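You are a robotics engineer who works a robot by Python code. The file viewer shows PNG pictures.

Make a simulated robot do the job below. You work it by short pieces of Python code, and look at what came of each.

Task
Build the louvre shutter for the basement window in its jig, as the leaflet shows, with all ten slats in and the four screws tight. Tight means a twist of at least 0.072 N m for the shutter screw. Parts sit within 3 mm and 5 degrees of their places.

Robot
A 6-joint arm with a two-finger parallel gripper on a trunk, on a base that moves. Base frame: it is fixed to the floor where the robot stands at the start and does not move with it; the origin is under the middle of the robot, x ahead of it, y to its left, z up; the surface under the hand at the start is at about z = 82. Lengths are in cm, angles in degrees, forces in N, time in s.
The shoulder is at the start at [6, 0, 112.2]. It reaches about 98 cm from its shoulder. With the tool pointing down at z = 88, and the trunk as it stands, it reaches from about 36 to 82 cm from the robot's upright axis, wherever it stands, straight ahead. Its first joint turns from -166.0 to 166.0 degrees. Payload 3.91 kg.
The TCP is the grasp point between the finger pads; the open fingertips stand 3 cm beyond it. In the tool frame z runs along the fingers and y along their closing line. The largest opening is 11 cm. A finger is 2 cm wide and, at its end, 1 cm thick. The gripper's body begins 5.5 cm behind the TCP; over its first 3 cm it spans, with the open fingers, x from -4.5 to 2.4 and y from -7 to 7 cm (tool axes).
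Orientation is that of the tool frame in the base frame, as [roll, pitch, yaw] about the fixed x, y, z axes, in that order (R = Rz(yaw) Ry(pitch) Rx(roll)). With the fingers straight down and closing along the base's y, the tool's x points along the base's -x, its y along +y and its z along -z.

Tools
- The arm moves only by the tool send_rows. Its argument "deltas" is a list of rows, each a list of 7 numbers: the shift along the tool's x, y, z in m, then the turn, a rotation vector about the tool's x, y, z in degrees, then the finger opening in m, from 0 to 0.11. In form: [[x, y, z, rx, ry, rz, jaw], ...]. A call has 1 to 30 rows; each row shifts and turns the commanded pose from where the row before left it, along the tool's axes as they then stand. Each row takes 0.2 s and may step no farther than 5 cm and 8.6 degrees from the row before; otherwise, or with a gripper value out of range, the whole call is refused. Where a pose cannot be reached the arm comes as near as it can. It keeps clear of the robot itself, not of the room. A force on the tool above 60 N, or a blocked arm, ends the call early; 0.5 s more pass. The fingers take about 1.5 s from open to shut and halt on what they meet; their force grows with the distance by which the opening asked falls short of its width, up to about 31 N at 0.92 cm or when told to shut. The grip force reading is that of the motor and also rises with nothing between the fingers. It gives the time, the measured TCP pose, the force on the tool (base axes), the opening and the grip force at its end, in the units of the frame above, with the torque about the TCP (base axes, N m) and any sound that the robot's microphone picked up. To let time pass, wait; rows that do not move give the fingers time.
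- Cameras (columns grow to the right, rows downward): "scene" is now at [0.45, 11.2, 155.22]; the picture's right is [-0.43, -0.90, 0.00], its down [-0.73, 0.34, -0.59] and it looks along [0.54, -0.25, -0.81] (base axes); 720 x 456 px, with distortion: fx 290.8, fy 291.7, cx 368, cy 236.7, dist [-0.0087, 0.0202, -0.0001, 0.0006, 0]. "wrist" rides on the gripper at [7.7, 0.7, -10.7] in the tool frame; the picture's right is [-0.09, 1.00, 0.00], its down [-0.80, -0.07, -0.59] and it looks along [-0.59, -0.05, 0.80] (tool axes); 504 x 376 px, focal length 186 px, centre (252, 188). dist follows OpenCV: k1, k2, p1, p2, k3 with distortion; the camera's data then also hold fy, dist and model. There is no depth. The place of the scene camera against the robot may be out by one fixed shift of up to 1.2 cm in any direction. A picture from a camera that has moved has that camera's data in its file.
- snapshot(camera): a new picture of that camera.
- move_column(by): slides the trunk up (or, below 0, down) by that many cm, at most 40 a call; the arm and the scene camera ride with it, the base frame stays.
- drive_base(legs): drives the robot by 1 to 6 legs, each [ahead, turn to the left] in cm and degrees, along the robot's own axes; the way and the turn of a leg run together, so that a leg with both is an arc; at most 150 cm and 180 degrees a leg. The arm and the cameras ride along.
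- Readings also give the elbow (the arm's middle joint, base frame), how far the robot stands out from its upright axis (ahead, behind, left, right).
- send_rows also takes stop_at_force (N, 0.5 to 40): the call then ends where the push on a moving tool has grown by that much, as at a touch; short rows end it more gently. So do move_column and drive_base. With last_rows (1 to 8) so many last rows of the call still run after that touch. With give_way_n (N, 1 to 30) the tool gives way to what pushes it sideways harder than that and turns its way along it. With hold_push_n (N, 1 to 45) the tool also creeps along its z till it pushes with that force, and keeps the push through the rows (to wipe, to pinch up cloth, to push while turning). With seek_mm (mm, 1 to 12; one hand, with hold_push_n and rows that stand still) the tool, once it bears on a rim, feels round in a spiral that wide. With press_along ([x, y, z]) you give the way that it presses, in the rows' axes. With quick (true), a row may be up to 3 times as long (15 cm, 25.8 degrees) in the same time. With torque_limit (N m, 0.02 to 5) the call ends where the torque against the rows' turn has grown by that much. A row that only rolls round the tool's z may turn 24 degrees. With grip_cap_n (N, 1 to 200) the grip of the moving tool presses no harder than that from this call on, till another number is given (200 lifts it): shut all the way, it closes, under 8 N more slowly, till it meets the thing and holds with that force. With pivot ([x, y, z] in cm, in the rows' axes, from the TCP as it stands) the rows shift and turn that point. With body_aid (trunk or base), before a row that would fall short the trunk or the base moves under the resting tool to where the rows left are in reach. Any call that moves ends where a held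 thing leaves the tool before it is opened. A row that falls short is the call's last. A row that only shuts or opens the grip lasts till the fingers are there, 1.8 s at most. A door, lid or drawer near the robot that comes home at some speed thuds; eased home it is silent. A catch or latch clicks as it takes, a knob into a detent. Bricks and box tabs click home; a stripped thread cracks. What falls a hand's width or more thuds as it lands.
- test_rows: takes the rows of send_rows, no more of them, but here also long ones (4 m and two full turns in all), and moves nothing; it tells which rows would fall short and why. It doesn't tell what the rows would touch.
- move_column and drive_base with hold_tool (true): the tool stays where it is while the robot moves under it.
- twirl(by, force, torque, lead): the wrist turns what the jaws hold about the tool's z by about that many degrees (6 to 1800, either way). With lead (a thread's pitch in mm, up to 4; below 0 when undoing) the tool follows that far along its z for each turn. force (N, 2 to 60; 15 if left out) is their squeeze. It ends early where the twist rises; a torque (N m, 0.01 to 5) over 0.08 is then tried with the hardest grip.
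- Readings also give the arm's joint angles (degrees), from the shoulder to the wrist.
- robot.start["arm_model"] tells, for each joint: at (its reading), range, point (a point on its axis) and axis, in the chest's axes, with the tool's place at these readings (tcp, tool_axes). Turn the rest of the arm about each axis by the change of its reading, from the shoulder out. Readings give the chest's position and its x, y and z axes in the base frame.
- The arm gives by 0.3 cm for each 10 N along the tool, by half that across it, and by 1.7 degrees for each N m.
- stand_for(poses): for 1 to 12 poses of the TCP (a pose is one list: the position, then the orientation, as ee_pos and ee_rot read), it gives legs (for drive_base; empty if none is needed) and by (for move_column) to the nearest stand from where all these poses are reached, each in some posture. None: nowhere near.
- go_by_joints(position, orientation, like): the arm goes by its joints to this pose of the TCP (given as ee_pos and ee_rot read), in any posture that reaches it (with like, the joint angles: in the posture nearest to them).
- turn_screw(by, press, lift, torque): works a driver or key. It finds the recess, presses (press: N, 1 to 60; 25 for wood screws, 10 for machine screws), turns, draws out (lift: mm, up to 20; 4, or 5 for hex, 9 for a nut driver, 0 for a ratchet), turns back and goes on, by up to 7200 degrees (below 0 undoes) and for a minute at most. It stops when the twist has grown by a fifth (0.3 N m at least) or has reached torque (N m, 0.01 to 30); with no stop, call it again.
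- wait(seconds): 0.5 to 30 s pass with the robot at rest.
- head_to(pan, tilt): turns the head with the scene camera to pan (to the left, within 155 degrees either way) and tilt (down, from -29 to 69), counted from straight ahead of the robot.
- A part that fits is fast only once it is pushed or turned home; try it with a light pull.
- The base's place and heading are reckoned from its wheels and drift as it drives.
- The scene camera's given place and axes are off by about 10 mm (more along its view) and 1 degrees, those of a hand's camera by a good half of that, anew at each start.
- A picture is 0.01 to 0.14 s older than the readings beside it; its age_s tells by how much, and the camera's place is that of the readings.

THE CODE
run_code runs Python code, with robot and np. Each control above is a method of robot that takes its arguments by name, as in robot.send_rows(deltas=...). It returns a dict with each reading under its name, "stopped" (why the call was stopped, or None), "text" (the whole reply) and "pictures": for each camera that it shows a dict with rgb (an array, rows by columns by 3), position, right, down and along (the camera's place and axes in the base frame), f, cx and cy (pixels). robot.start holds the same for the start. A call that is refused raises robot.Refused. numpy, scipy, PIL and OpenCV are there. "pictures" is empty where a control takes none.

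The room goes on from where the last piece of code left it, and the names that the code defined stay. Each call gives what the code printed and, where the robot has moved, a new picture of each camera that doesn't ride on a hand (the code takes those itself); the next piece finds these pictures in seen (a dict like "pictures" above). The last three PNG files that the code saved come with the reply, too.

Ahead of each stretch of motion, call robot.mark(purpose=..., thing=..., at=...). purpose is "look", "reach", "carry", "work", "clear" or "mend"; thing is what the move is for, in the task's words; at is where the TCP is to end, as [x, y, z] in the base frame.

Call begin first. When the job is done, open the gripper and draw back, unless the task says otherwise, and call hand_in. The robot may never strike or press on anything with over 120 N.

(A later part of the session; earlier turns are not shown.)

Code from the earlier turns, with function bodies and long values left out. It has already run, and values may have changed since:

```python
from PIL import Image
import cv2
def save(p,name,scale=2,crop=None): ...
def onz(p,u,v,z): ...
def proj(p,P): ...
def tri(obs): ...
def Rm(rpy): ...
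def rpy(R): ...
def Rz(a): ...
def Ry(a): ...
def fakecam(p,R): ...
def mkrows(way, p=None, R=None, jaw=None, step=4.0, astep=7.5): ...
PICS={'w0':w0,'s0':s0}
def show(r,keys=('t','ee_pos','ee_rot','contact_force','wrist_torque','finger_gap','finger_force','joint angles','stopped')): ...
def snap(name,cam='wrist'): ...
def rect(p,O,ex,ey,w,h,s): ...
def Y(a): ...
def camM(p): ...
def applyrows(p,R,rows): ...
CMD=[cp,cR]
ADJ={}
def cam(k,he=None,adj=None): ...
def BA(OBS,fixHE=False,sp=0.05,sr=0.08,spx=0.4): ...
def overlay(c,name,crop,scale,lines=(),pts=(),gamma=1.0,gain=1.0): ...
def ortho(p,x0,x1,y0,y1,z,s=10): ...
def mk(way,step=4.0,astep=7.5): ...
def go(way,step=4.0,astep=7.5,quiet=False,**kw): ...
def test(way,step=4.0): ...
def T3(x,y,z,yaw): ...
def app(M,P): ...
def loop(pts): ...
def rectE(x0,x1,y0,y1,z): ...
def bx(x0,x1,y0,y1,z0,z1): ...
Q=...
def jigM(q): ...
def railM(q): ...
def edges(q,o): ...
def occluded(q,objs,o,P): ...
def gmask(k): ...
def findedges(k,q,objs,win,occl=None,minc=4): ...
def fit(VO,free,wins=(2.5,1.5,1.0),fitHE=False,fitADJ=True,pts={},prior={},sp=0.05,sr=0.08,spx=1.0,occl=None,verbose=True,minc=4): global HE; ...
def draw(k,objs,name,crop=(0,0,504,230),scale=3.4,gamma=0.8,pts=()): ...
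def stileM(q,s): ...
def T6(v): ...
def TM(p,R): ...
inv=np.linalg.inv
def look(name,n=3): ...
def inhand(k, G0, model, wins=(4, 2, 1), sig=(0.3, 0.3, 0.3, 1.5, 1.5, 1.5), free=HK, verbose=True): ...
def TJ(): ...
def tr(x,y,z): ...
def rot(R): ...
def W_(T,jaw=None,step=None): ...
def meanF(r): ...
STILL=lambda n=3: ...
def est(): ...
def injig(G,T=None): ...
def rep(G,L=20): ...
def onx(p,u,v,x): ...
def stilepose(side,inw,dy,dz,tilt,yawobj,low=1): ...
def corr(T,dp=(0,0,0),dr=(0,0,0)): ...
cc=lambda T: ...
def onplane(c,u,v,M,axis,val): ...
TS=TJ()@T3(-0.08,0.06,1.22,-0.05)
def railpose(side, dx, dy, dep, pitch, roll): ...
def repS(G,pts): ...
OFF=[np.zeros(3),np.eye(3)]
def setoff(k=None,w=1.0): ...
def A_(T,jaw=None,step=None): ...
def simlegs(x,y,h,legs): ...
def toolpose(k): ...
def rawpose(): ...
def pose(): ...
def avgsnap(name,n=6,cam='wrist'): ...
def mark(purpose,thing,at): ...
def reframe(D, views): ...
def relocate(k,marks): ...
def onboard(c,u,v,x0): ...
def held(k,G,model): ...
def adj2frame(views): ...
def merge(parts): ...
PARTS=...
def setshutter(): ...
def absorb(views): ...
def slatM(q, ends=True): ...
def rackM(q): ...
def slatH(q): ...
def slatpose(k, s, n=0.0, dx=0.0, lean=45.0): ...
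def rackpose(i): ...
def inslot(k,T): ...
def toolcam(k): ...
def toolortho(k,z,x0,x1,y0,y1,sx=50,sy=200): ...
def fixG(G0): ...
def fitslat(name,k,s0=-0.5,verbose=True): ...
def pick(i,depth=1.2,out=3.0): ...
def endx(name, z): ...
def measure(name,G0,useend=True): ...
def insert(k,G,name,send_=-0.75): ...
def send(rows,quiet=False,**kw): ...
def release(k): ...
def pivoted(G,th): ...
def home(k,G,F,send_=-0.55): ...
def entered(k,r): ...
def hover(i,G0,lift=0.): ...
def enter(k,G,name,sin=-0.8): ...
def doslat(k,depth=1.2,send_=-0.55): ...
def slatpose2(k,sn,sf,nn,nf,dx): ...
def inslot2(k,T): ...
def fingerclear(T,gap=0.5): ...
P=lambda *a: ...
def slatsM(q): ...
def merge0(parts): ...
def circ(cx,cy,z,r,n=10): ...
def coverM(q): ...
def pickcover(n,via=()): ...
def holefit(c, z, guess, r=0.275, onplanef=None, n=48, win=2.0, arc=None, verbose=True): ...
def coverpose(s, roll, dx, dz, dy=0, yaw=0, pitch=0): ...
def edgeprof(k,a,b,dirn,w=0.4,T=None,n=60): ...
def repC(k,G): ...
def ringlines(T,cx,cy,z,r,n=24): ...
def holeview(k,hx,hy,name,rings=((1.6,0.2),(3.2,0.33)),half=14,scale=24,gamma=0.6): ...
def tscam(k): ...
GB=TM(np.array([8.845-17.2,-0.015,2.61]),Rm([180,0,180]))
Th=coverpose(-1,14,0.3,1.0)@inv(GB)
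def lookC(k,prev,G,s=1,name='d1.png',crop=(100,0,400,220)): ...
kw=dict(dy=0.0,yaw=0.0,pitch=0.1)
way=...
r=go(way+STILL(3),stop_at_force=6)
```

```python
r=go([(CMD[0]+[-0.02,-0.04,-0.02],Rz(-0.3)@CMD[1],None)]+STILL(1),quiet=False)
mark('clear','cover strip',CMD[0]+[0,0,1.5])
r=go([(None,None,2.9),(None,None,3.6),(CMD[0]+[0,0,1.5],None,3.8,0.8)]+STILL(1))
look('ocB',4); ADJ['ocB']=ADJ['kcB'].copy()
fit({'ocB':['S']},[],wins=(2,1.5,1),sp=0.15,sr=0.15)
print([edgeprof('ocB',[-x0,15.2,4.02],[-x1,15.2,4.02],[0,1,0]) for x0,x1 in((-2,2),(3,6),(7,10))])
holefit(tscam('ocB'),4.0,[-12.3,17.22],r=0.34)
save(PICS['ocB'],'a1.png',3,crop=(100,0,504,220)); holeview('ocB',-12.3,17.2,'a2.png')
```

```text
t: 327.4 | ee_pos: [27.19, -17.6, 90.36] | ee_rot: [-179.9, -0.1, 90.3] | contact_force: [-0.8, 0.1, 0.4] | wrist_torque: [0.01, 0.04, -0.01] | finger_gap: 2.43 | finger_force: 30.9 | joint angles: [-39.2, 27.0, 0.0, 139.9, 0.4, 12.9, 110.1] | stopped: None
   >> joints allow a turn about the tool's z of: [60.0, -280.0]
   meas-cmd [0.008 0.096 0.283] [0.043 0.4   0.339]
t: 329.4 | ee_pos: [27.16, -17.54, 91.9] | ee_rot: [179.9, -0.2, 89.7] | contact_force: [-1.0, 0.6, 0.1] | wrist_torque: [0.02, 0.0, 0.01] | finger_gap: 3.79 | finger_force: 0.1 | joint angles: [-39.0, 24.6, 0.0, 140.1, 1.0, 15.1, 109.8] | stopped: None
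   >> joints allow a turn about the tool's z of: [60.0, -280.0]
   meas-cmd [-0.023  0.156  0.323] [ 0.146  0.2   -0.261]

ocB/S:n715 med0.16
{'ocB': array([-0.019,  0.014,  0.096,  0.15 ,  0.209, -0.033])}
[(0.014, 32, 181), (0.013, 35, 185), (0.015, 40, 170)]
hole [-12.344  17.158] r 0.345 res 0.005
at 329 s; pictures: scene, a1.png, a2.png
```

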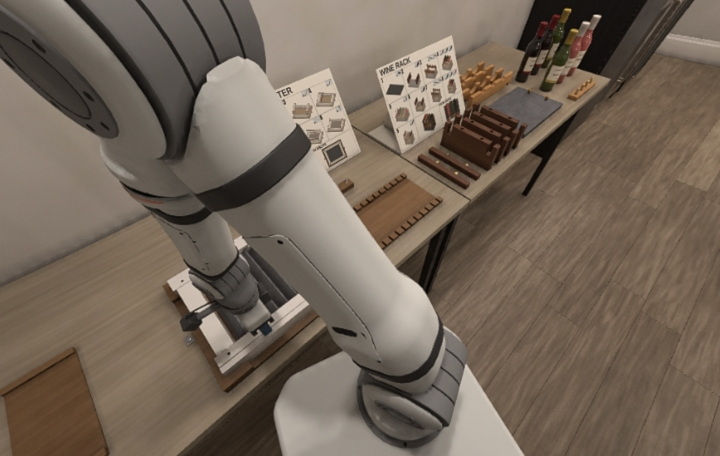

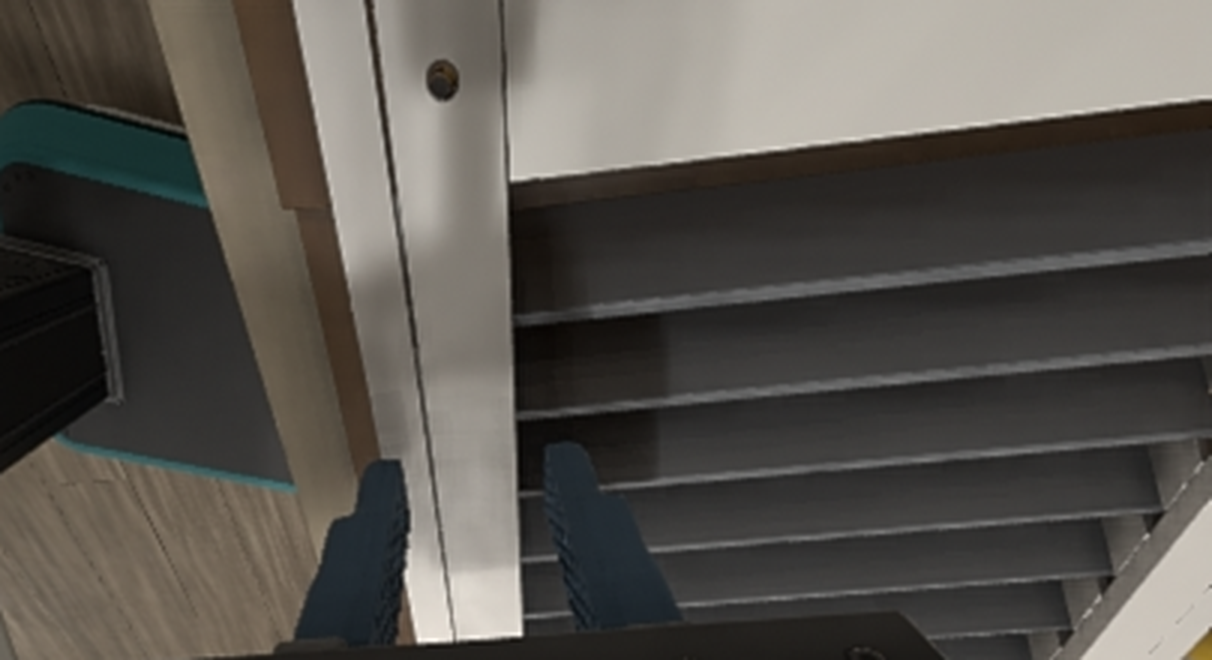

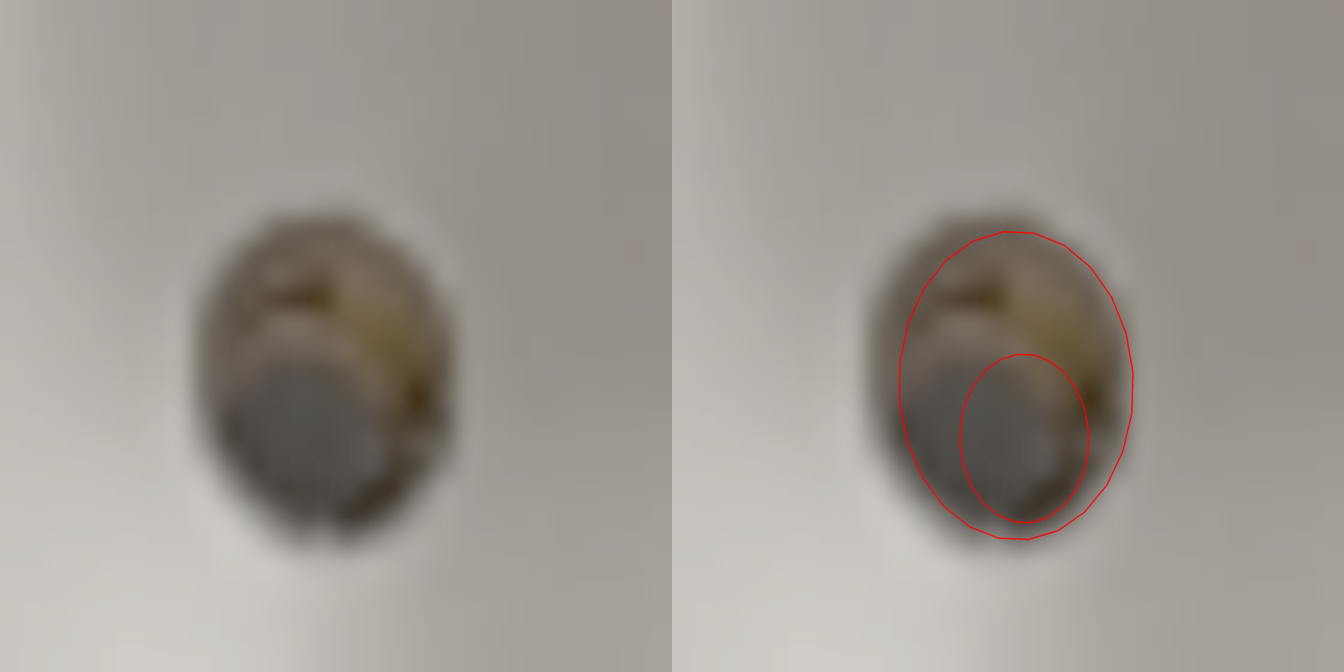

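```python
res=[]
for k in PICS:
    if k in('_',) or PICS[k]['rgb'].shape[1]!=504: continue
    c=cam(k); P=np.array([[54,-53,85.5],[54,-65,85.5]])
    if ((P-c['position'])@c['along']>2).all():
        uv=proj(c,P)
        if (uv[0]>5).all() and uv[0,0]<500 and uv[0,1]<225: res.append((np.linalg.norm(P[0]-c['position']).round(1),k,uv.round().tolist()))
for r_ in sorted(res)[:16]: print(r_)
ims=[]
for d,k,uv in sorted(res)[:6]:
    u,v=np.mean(uv,0); crop=(int(u-45),int(v-45),int(u+45),int(v+45))
    im=overlay(cam(k),None,crop,5.5); cv2.putText(im,k,(5,25),0,0.9,(255,0,0),2); ims.append(im)
Image.fromarray(np.vstack([np.hstack(ims[:3]),np.hstack(ims[3:6])])).save('a1.png')
```

```text
(np.float64(34.9), 'h7', [[358.0, 102.0], [280.0, 126.0]])
(np.float64(35.4), 'w4', [[132.0, 51.0], [34.0, -73.0]])
(np.float64(37.2), 'w3', [[250.0, 170.0], [189.0, 166.0]])
(np.float64(39.6), 'w17', [[245.0, 198.0], [197.0, 214.0]])
(np.float64(43.2), 'w13', [[428.0, 134.0], [351.0, 153.0]])
(np.float64(43.7), 'w14', [[496.0, 38.0], [398.0, 49.0]])
(np.float64(46.7), 'w1', [[95.0, 86.0], [32.0, 93.0]])
(np.float64(48.4), 'w19', [[405.0, 191.0], [419.0, 223.0]])
(np.float64(52.9), 'w12', [[57.0, 183.0], [0.0, 188.0]])
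(np.float64(53.7), 'h5', [[28.0, 223.0], [-21.0, 220.0]])
(np.float64(68.8), 'w0', [[12.0, 143.0], [-37.0, 148.0]])
Traceback (most recent call last):
  File "code106", line 14, in <module>
    Image.fromarray(np.vstack([np.hstack(ims[:3]),np.hstack(ims[3:6])])).save('a1.png')
                                                  ~~~~~~~~~^^^^^^^^^^
ValueError: all the input array dimensions except for the concatenation axis must match exactly, but along dimension 0, the array at index 0 has size 495 and the array at index 2 has size 489
at 329 s; pictures: none, as the robot has not moved
```

```python
ims=[];CROPS={}
for d,k,uv in sorted(res)[:6]:
    u,v=np.mean(uv,0); u=int(u);v=max(int(v),35); crop=(u-60,v-35,u+60,v+35); CROPS[k]=crop
    im=overlay(cam(k),None,crop,6); cv2.putText(im,k,(5,25),0,0.9,(255,0,0),2); ims.append(im)
Image.fromarray(np.vstack([np.hstack(ims[i:i+2]) for i in(0,2,4)])).save('a1.png'); print(CROPS)
```

```text
{'h7': (259, 79, 379, 149), 'w4': (23, 0, 143, 70), 'w3': (159, 133, 279, 203), 'w17': (161, 171, 281, 241), 'w13': (329, 108, 449, 178), 'w14': (387, 8, 507, 78)}
at 329 s; pictures: a1.png
```

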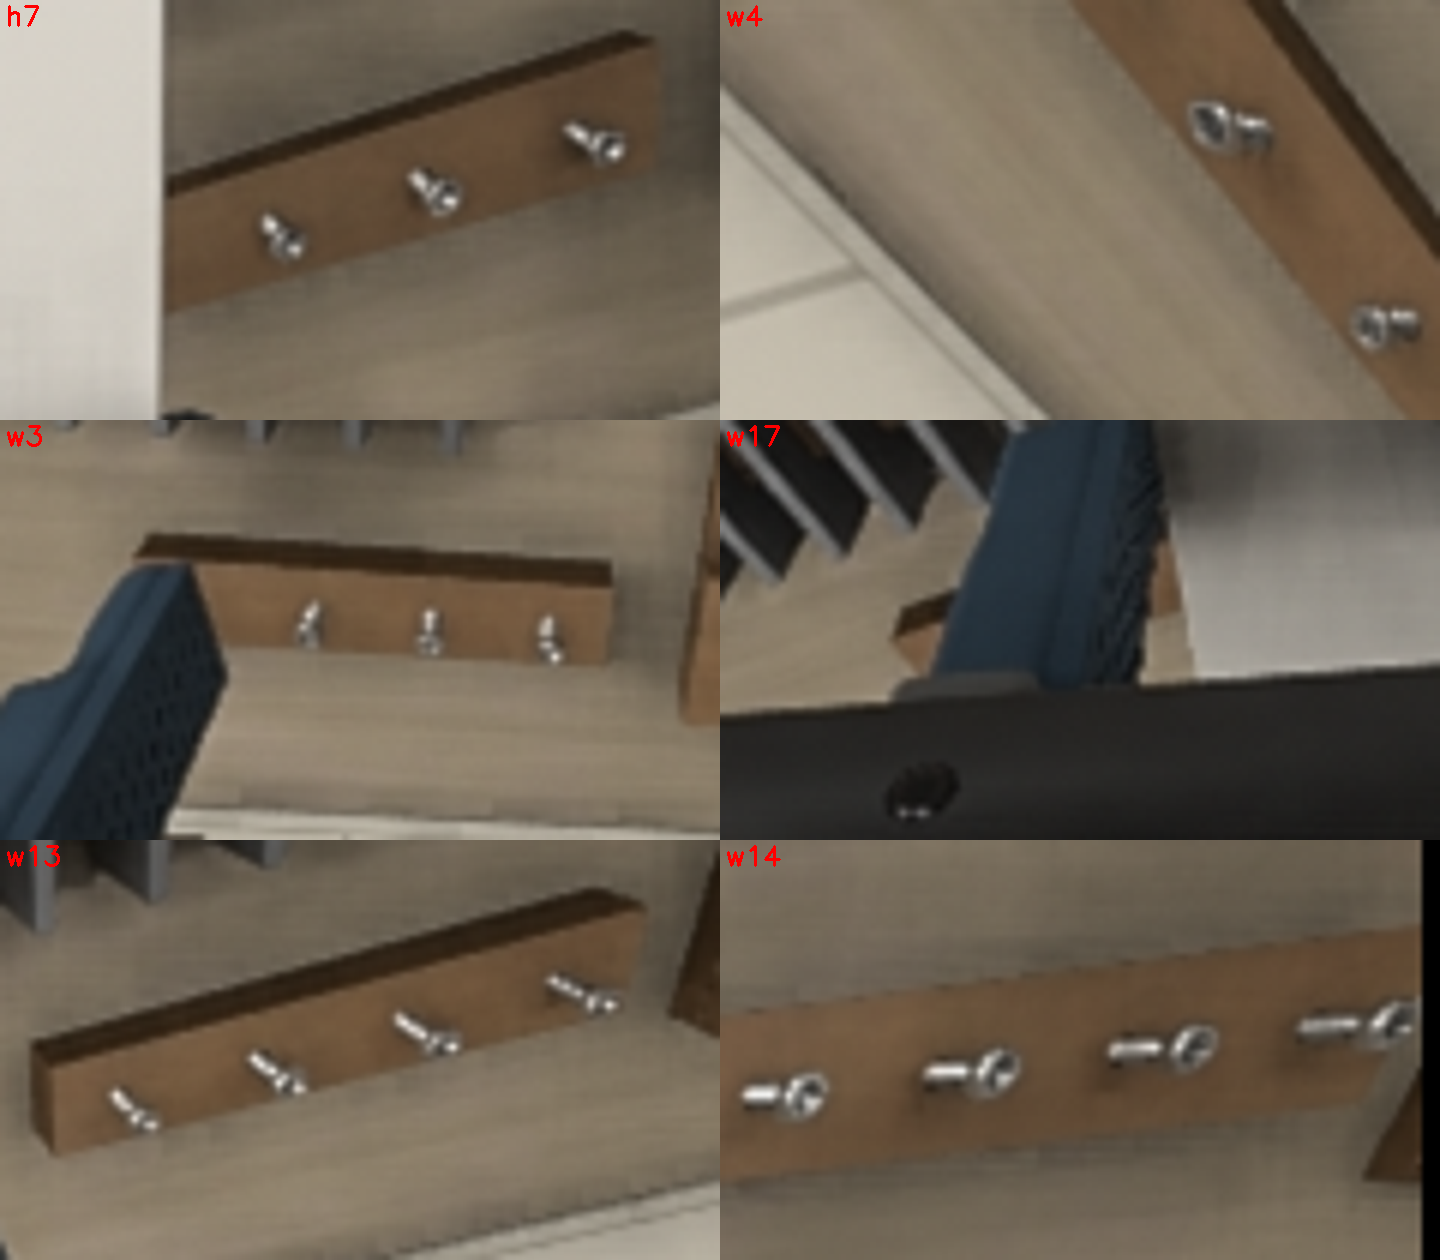

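```python
OFS={'h7':(0,0),'w4':(720,0),'w3':(0,420),'w13':(0,840),'w14':(720,840)}
Hd={1:{'h7':(608,147),'w4':(1371,327),'w3':(552,650),'w13':(603,1001),'w14':(1392,1022)},2:{'h7':(443,197),'w4':(1211,126),'w3':(429,643),'w13':(445,1042),'w14':(1194,1047)},3:{'h7':(288,243),'w3':(309,633),'w13':(292,1082),'w14':(997,1071)},4:{'w13':(146,1119),'w14':(805,1097)}}
Ft={1:{'h7':(570,128),'w4':(1412,325),'w3':(548,620),'w13':(552,982),'w14':(1305,1027)},2:{'h7':(414,177),'w4':(1262,135),'w3':(431,613),'w13':(398,1018),'w14':(1113,1053)},3:{'h7':(268,220),'w3':(315,605),'w13':(254,1058),'w14':(929,1076)},4:{'w13':(115,1093),'w14':(748,1097)}}
def px(k,uv): return CROPS[k][0]+(uv[0]-OFS[k][0])/6,CROPS[k][1]+(uv[1]-OFS[k][1])/6
for nm,D in(('head',Hd),('foot',Ft)):
    for i,o in D.items():
        X,e=tri([(cam(k),*px(k,uv)) for k,uv in o.items()]); print(nm,i,X,np.abs(e).max())
c=cam('w14')
a=onz(c,*px('w14',(997,1048)),86.0); b=onz(c,*px('w14',(997,1094)),86.0); print('head dia',np.linalg.norm(a-b))
a=onz(c,*px('w14',(945,1063)),85.0); b=onz(c,*px('w14',(945,1089)),85.0); print('shank',a-b)
for k,uvs in(('w13',[(643,907),(50,1066),(55,1155),(598,888),(33,1045)]),):
    for uv in uvs: print(uv,onz(cam(k),*px(k,uv),84.3),onz(cam(k),*px(k,uv),82))
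```

```text
head 1 [ 54.18  -52.764  85.671] 1.0
head 2 [ 54.188 -56.766  85.709] 0.9
head 3 [ 54.168 -60.746  85.688] 0.5
head 4 [ 54.162 -64.777  85.766] 0.1
foot 1 [ 54.164 -52.843  83.849] 0.9
foot 2 [ 54.208 -56.852  83.776] 1.2
foot 3 [ 54.167 -60.859  83.846] 0.5
foot 4 [ 54.148 -64.927  83.963] 0.1
head dia 0.9058958532896346
shank [-0.483 -0.206  0.   ]
(643, 907) [ 52.447 -51.305  84.3  ] [ 53.763 -49.371  82.   ]
(50, 1066) [ 52.448 -66.92   84.3  ] [ 53.763 -66.141  82.   ]
(55, 1155) [ 55.578 -66.868  84.3  ] [ 57.125 -66.086  82.   ]
(598, 888) [ 51.519 -52.605  84.3  ] [ 52.766 -50.767  82.   ]
(33, 1045) [ 51.618 -67.375  84.3  ] [ 52.872 -66.631  82.   ]
at 329 s; pictures: none, as the robot has not moved
```

```python
Mx,(E,B)=PARTS['SN']; print(np.round(app(Mx,np.array(E,float)),2).reshape(-1,6)[:12])
for k in('kcB','ocB'):
    print(k,'near outer face',[edgeprof(k,[-15.45,y0,4.02],[-15.45,y1,4.02],[1,0,0],w=0.3) for y0,y1 in((16,18),(11,14))],'jig block',edgeprof(k,[-16.9,15.6,2.5],[-16.9,18,2.5],[1,0,0],w=0.5))
Mx,(E,B)=PARTS['jig']; print(np.round(app(Mx,np.array(E,float)),2).reshape(-1,6)[:30])
def pushpose(dx,dz=0,lean=15):
    # finger face (tool y=+1, 1.3 from the tip) at the wall's outer top edge + dx
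    R=Ry(lean)@Y(-90); return TS@TM(np.array([-15.45+dx,0,4.02+dz])-R@np.array([0,1.0,1.7]),R)
T=pushpose(-0.7); print(T[:3,3])
test([W_(pushpose(-0.7,2.2)),W_(pushpose(-0.7)),W_(pushpose(0.5))])
```

```text
[[ 15.05  20.03   4.01  13.63  20.03   4.01]
 [ 13.63  20.03   4.01  13.62 -20.01   4.01]
 [ 13.62 -20.01   4.01  15.05 -20.01   4.01]
 [ 15.05 -20.01   4.01  15.05  20.03   4.01]
 [ 13.63  15.19   3.22  11.02  15.19   3.22]
 [ 13.63  20.03   3.22  11.02  20.03   3.22]
 [ 13.63  19.24   3.22  11.02  19.24   3.22]
 [ 11.02  20.03   3.22  11.02  19.24   3.22]
 [ 11.02  15.19   1.6   11.02  19.24   1.6 ]
 [ 15.05  20.03  -0.03  15.05  20.03   4.01]
 [ 11.02  20.03  -0.03  11.02  20.03   3.22]
 [ 13.62 -15.18   3.22  11.02 -15.18   3.22]]
kcB near outer face [(0.273, 62, 50), (0.239, 47, 45)] jig block (0.257, 98, 63)
ocB near outer face [(0.24, 64, 180), (0.238, 50, 116)] jig block (0.071, 97, 65)
[[-16.85 -22.03   1.22 -16.86 -15.04   1.22]
 [-16.86 -15.04   1.22 -14.91 -15.04   1.22]
 [-14.91 -15.04   1.22 -14.91 -20.08   1.22]
 [-14.91 -20.08   1.22 -10.89 -20.08   1.22]
 [-10.89 -20.08   1.22 -10.89 -22.02   1.22]
 [-10.89 -22.02   1.22 -16.85 -22.03   1.22]
 [-16.89  21.88   1.22 -16.88  14.89   1.22]
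 [-16.88  14.89   1.22 -14.94  14.89   1.22]
 [-14.94  14.89   1.22 -14.94  19.93   1.22]
 [-14.94  19.93   1.22 -10.92  19.94   1.22]
 [-10.92  19.94   1.22 -10.93  21.88   1.22]
 [-10.93  21.88   1.22 -16.89  21.88   1.22]
 [ 17.05 -22.     1.22  17.04 -15.01   1.22]
 [ 17.04 -15.01   1.22  15.1  -15.01   1.22]
 [ 15.1  -15.01   1.22  15.1  -20.05   1.22]
 [ 15.1  -20.05   1.22  11.08 -20.06   1.22]
 [ 11.08 -20.06   1.22  11.09 -22.     1.22]
 [ 11.09 -22.     1.22  17.05 -22.     1.22]
 [ 17.01  21.91   1.22  17.02  14.92   1.22]
 [ 17.02  14.92   1.22  15.07  14.92   1.22]
 [ 15.07  14.92   1.22  15.07  19.96   1.22]
 [ 15.07  19.96   1.22  11.05  19.96   1.22]
 [ 11.05  19.96   1.22  11.05  21.9    1.22]
 [ 11.05  21.9    1.22  17.01  21.91   1.22]
 [-16.86 -15.04  -0.16 -16.88  14.89  -0.16]
 [ 17.04 -15.01  -0.16  17.02  14.92  -0.16]
 [-10.89 -22.02  -0.16  11.09 -22.    -0.16]
 [-10.93  21.88  -0.16  11.05  21.9   -0.16]]
[ 23.911 -25.904  89.141]
every row is in reach
at 329 s; pictures: scene
```

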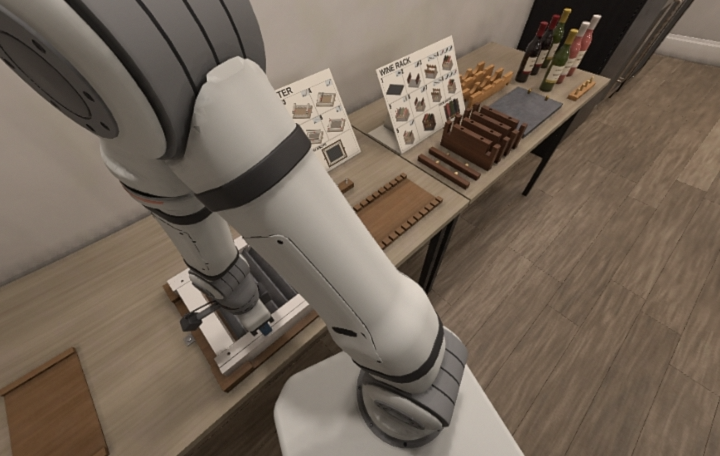

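```python
def tsortho(k,z,x0,x1,y0,y1,s=40):
    c=tscam(k); xs=x0+(np.arange(int((x1-x0)*s))+.5)/s; ys=y1-(np.arange(int((y1-y0)*s))+.5)/s
    Yy,Xx=np.meshgrid(ys,xs,indexing='ij')
    uv=(proj(c,np.stack([Xx.ravel(),Yy.ravel(),np.full(Xx.size,z)],1))-0.5).astype(np.float32)
    return cv2.remap(c['rgb'],uv[:,0].reshape(Xx.shape),uv[:,1].reshape(Xx.shape),cv2.INTER_CUBIC)
ims=[tsortho(k,4.02,-19,-5,12.5,18.5,s=80) for k in('kcB','ocB')]
im=np.vstack(ims)
for x in range(-18,-5): im[::6,(x+19)*80]=(255,0,0)
Image.fromarray(im).save('a1.png')
draw('ocB',['S'],'d1.png',crop=(100,0,504,220),scale=3.6)
for k in('hcB','jcB','kcB','ocB'):
    print(k,'near outer',[edgeprof(k,[-15.1,y0,4.02],[-15.1,y1,4.02],[1,0,0],w=0.3) for y0,y1 in((16,18),(11,14))],'jig block',edgeprof(k,[-16.88,15.6,1.22],[-16.88,18,1.22],[1,0,0],w=0.3),'jig base',edgeprof(k,[-16.88,9,-.16],[-16.88,14,-.16],[1,0,0],w=0.3))
```

```text
hcB near outer [(0.041, 67, 148), (0.032, 75, 128)] jig block (-0.129, 97, 67) jig base (0.013, 78, 130)
jcB near outer [(0.106, 66, 162), (0.105, 82, 136)] jig block (-0.019, 100, 69) jig base (-0.032, 82, 137)
kcB near outer [(0.051, 59, 158), (0.04, 48, 117)] jig block (-0.129, 87, 63) jig base (-0.12, 68, 49)
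ocB near outer [(-0.11, 58, 169), (-0.11, 50, 110)] jig block (-0.268, 80, 65) jig base (-0.256, 65, 52)
at 329 s; pictures: a1.png, d1.png
```

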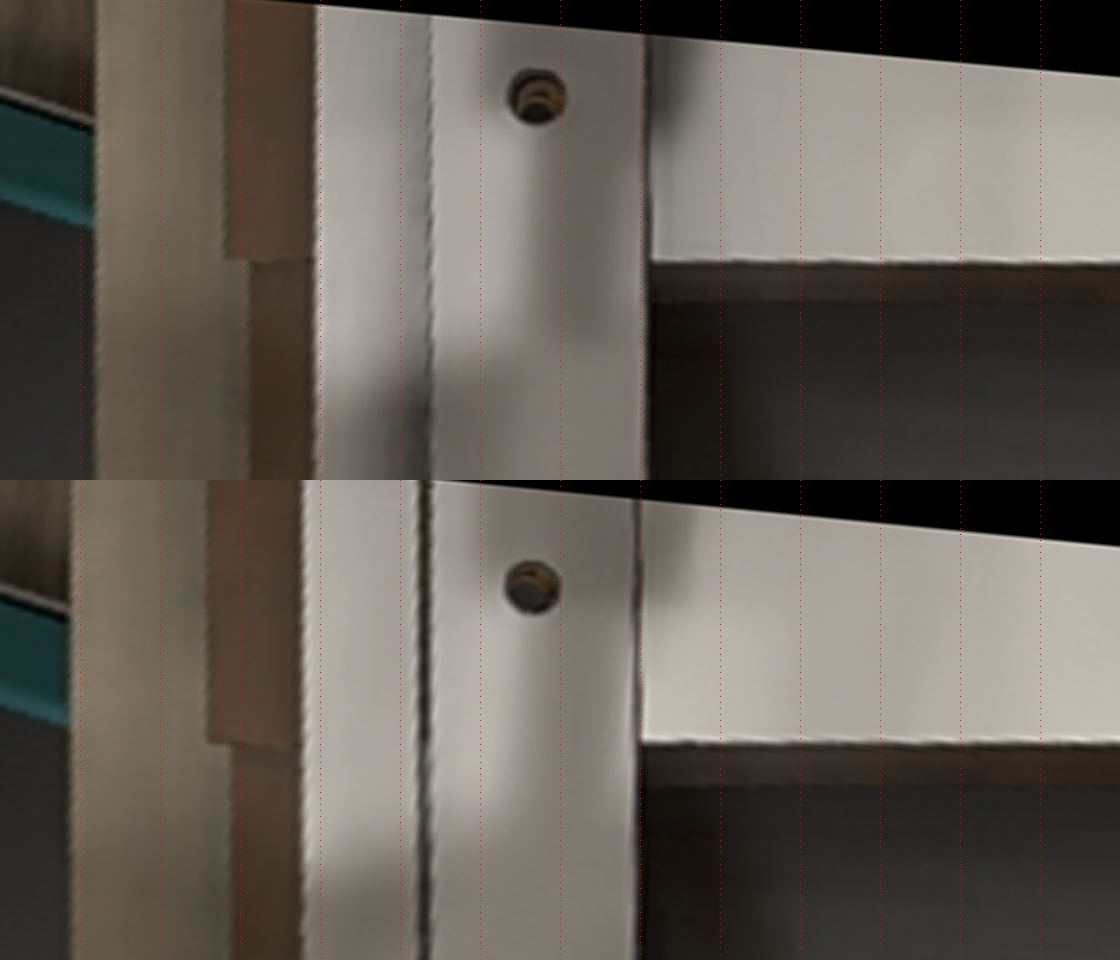

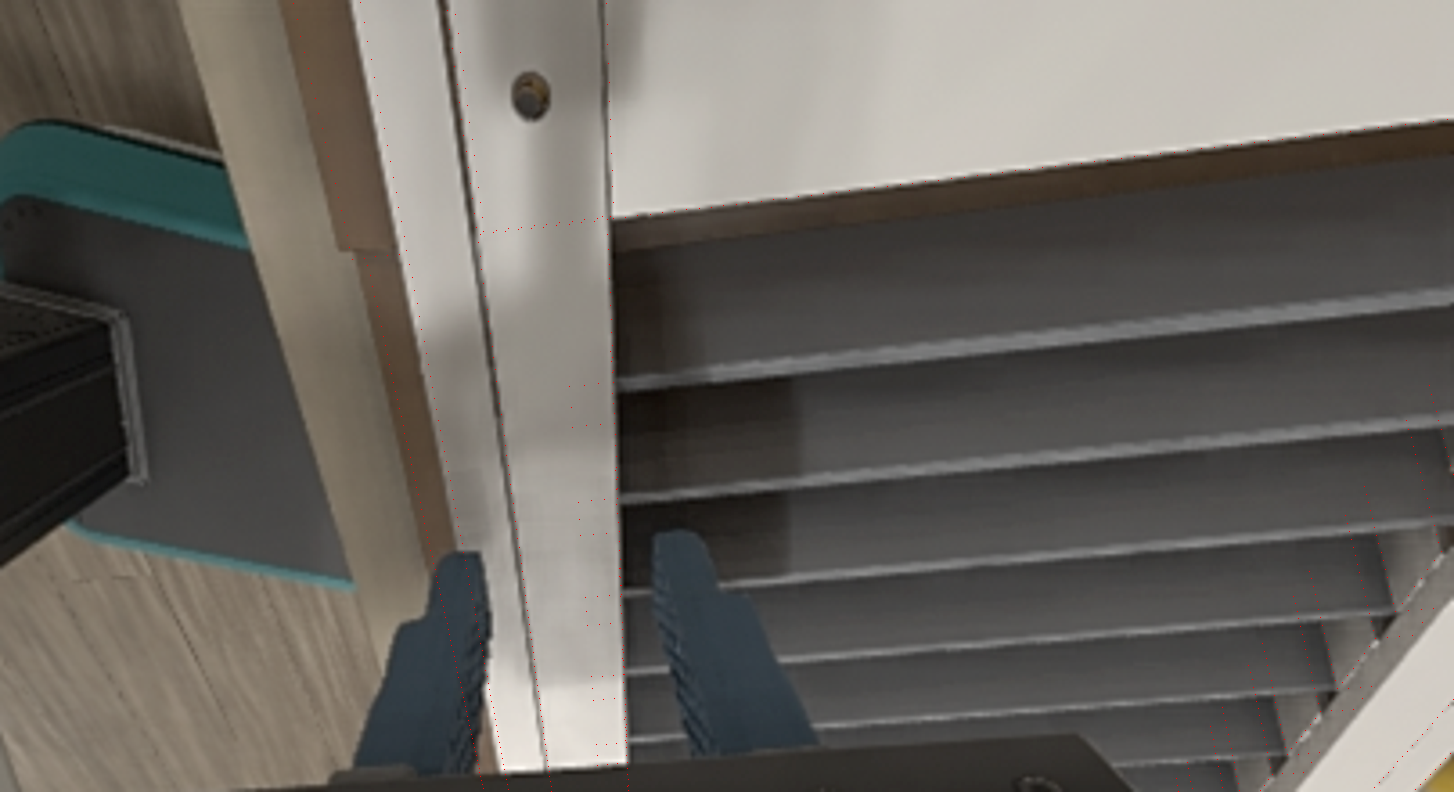

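```python
def pushpose(dx,dz=0,lean=14,y=0):
    R=Ry(lean)@Y(-90); return TS@TM(np.array([-15.05+dx,y,4.02+dz])-R@np.array([0,1.0,1.7]),R)
OFF[0]=np.array([-0.05,-0.1,-0.35]); OFF[1]=np.eye(3)
mark('work','stile',pushpose(0.25)[:3,3])
r=go([A_(pushpose(-0.5,2.7,y=1.0),0.8,1.6),A_(pushpose(-0.55,0),0,0.9)],quiet=True)
r=go([A_(pushpose(0.45,0),0,0.14)]+STILL(3),stop_at_force=8)
look('pu',4); save(PICS['pu'],'a1.png',3,crop=(60,0,504,220))
print(inv(pushpose(0))@TM(*cam('pu')['tool']))
```

```text
t: 334.2 | ee_pos: [23.98, -26.02, 88.89] | ee_rot: [-165.8, -0.2, 89.8] | contact_force: [-4.0, 0.5, 2.4] | wrist_torque: [0.02, 0.03, 0.03] | finger_gap: 0.01 | finger_force: 24.4 | joint angles: [-24.5, 30.5, 0.0, 139.9, 4.3, 23.7, 92.2] | stopped: None
   >> mean force: [-4.0, 0.41, 1.22] / joints allow a turn about the tool's z of: [80.0, -260.0]
   meas-cmd [-0.307 -0.046  0.109] [ 0.199  0.201 -0.032]
[[ 1.    -0.001  0.004 -0.088]
 [ 0.001  1.    -0.003  0.193]
 [-0.004  0.003  1.     0.16 ]
 [ 0.     0.     0.     1.   ]]
at 334 s; pictures: scene, a1.png
```

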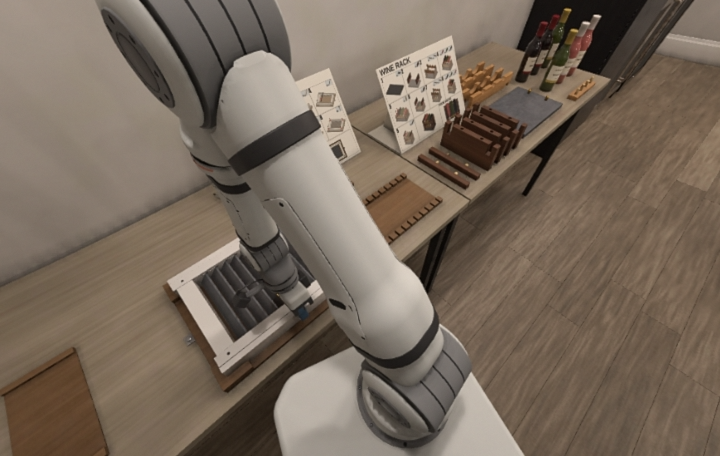

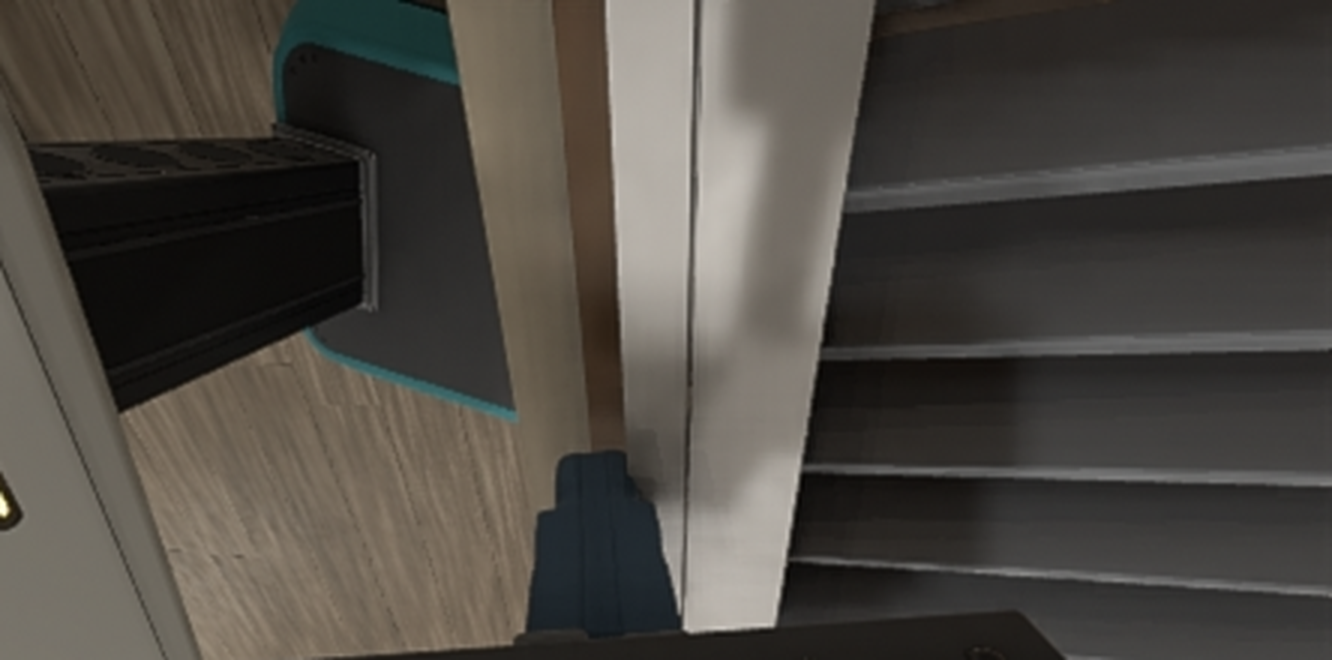

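```python
r=go([A_(pushpose(0.62,0),0,0.09)]+STILL(3),stop_at_force=7)
look('pu2',4); save(PICS['pu2'],'a1.png',3,crop=(60,0,504,220))
print((inv(pushpose(0))@TM(*cam('pu2')['tool']))[:3,3])
for k in('pu','pu2'):
    print(k,'near outer',edgeprof(k,[-14.9,3,4.02],[-14.9,10,4.02],[1,0,0],w=0.4),'jig base',edgeprof(k,[-16.88,3,-.16],[-16.88,10,-.16],[1,0,0],w=0.4),'cover inner',edgeprof(k,[-10.8,3,4.02],[-10.8,10,4.02],[1,0,0],w=0.4))
```

```text
t: 335.4 | ee_pos: [24.22, -25.87, 89.01] | ee_rot: [-165.8, -0.2, 89.8] | contact_force: [-6.5, -0.2, 1.2] | wrist_torque: [0.01, 0.07, 0.03] | finger_gap: 0.01 | finger_force: 24.1 | joint angles: [-24.5, 30.5, 0.0, 139.7, 4.2, 24.0, 92.2] | stopped: None
   >> mean force: [-5.72, 0.31, 1.21] / joints allow a turn about the tool's z of: [80.0, -260.0]
   meas-cmd [-0.238  0.105  0.229] [ 0.199  0.201 -0.032]
[0.031 0.318 0.008]
pu near outer (-0.139, 51, 140) jig base (-0.158, 86, 60) cover inner (-0.201, 104, 31)
pu2 near outer (-0.038, 55, 148) jig base (-0.088, 91, 64) cover inner (-0.078, 102, 32)
at 335 s; pictures: scene, a1.png
```

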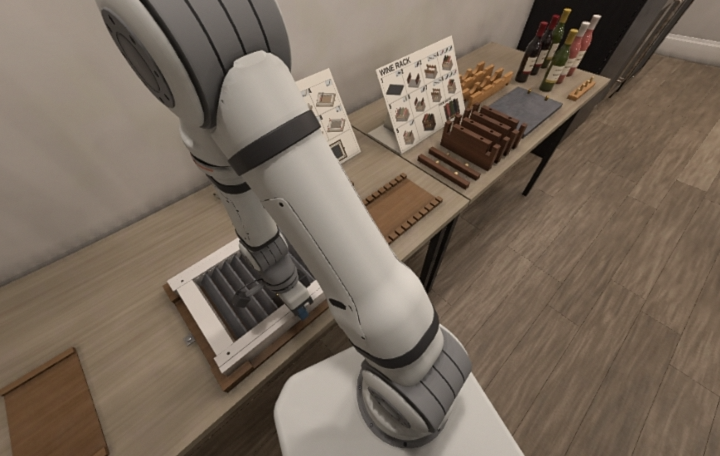

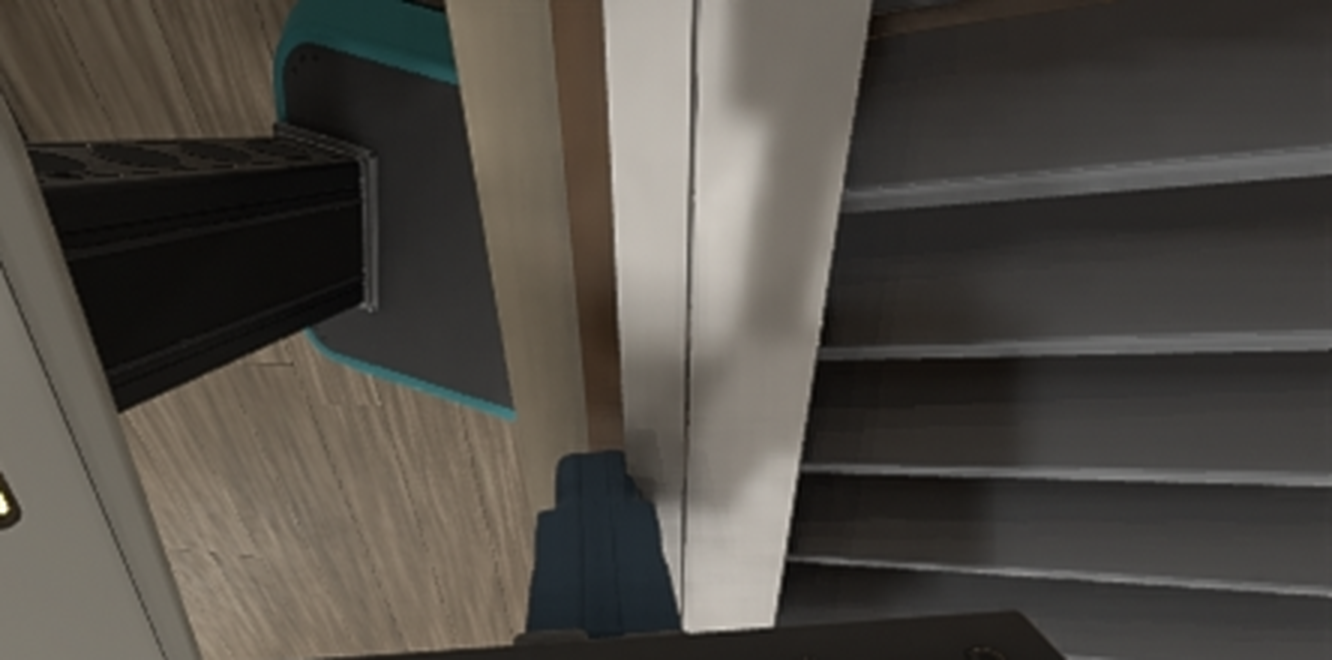

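```python
r=go([A_(pushpose(0.85,0),0,0.12)]+STILL(3),stop_at_force=7)
look('pu3',4); save(PICS['pu3'],'a1.png',3,crop=(60,0,504,220))
print((inv(pushpose(0))@TM(*cam('pu3')['tool']))[:3,3])
for k in('pu3',):
    print(k,'near outer',edgeprof(k,[-14.9,3,4.02],[-14.9,10,4.02],[1,0,0],w=0.4),'jig base',edgeprof(k,[-16.88,3,-.16],[-16.88,10,-.16],[1,0,0],w=0.4),'cover inner',edgeprof(k,[-10.8,3,4.02],[-10.8,10,4.02],[1,0,0],w=0.4))
```

```text
t: 336.6 | ee_pos: [24.25, -25.91, 89.07] | ee_rot: [-165.7, -0.2, 89.7] | contact_force: [-8.3, 2.9, 4.3] | wrist_torque: [0.08, 0.12, 0.03] | finger_gap: 0.01 | finger_force: 23.6 | joint angles: [-24.4, 30.6, 0.0, 139.3, 4.2, 24.4, 92.1] | stopped: None
   >> mean force: [-8.28, 2.81, 3.46] / joints allow a turn about the tool's z of: [80.0, -260.0]
   meas-cmd [-0.437  0.064  0.289] [ 0.199  0.301 -0.132]
[-0.037  0.406  0.005]
pu3 near outer (-0.032, 58, 154) jig base (-0.145, 94, 68) cover inner (-0.126, 102, 33)
at 337 s; pictures: scene, a1.png
```

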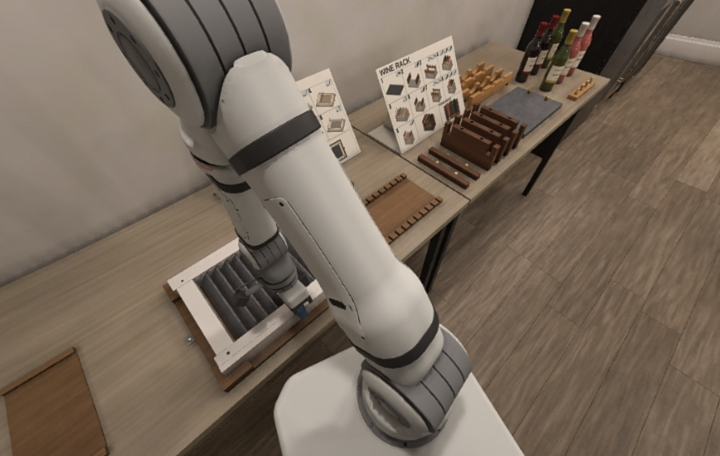

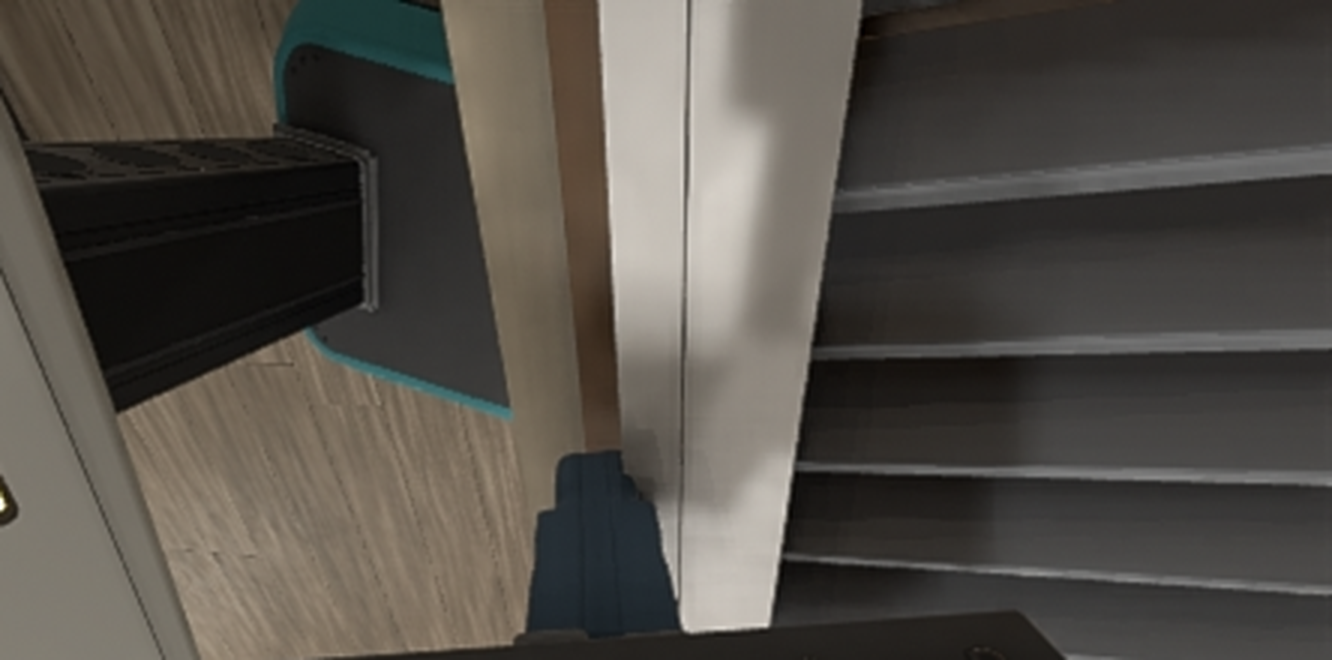

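```python
SC={i:np.array([54.18,-52.76-4*(i-1),85.75]) for i in(1,2,3,4)}
mark('clear','stile',pushpose(-0.3,3)[:3,3])
go([A_(pushpose(-0.2,0.1),0,0.6),A_(pushpose(-0.3,3.0),0.6,1.6)],quiet=True)
mark('reach','screw',SC[1]+[0,0,2.6])
r=go([(np.array([52.6,-50.4,93.0]),Y(-90),2.2,4.0)]+STILL(2))
look('sv1',5); save(PICS['sv1'],'a1.png',3,crop=(0,0,504,230))
```

```text
t: 340.5 | ee_pos: [51.28, -50.72, 93.16] | ee_rot: [180.0, -0.2, 89.5] | contact_force: [0.1, -0.3, -0.3] | wrist_torque: [-0.02, 0.0, -0.05] | finger_gap: 2.2 | finger_force: 0.0 | joint angles: [2.4, 45.1, 0.0, 91.2, 0.1, 43.7, 69.4] | stopped: None
   >> mean force: [0.37, -0.46, 0.27] / joints allow a turn about the tool's z of: [100.0, -240.0]
   meas-cmd [-0.055 -0.151  0.16 ] [ 0.2   -0.    -0.097]
at 341 s; pictures: scene, a1.png
```

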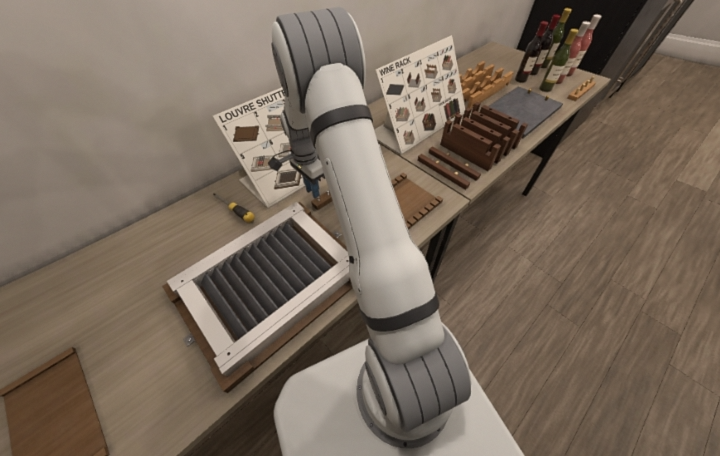

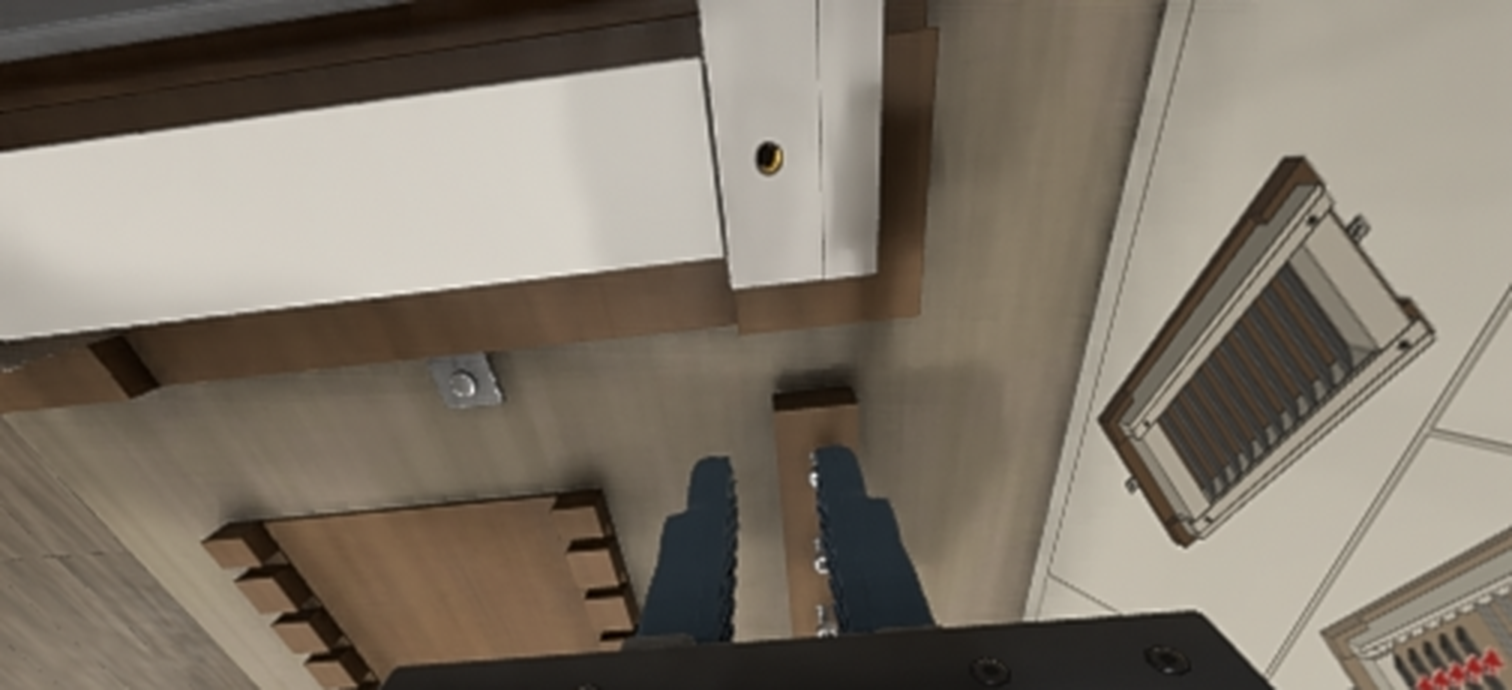

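```python
PARTS['CA']=(tr(12.37,0.0,4.02)@rot(Rz(-90)),coverM(Q))
PARTS['CB']=(tr(-12.13,-0.03,4.02)@rot(Rz(-90)),coverM(Q))
Mx,EB=PARTS['SN']; PARTS['SN']=(tr(0.15,0,0)@Mx,EB)
for n in('RL','RR'):
    Mx,EB=PARTS[n]; PARTS[n]=(tr(0.08,0,0)@Mx,EB)
setshutter()
fit({'sv1':['S']},[],wins=(3,1.5,1),sp=0.12,sr=0.15)
draw('sv1',['S'],'d1.png',crop=(100,0,350,150),scale=6)
h=holefit(tscam('sv1'),4.02,[12.35,-17.2],r=0.34)
holeview('sv1',h[0][0],h[0][1],'a2.png',rings=((1.6,0.25),(4.02,0.35)))
print(tscam('sv1')['position'])
```

```text
sv1/S:n773 med0.25
{'sv1': array([ 0.065,  0.108, -0.022, -0.169,  0.036, -0.014])}
hole [ 12.458 -17.223] r 0.336 res 0.008
[ 12.129 -16.909  20.85 ]
at 341 s; pictures: d1.png, a2.png
```

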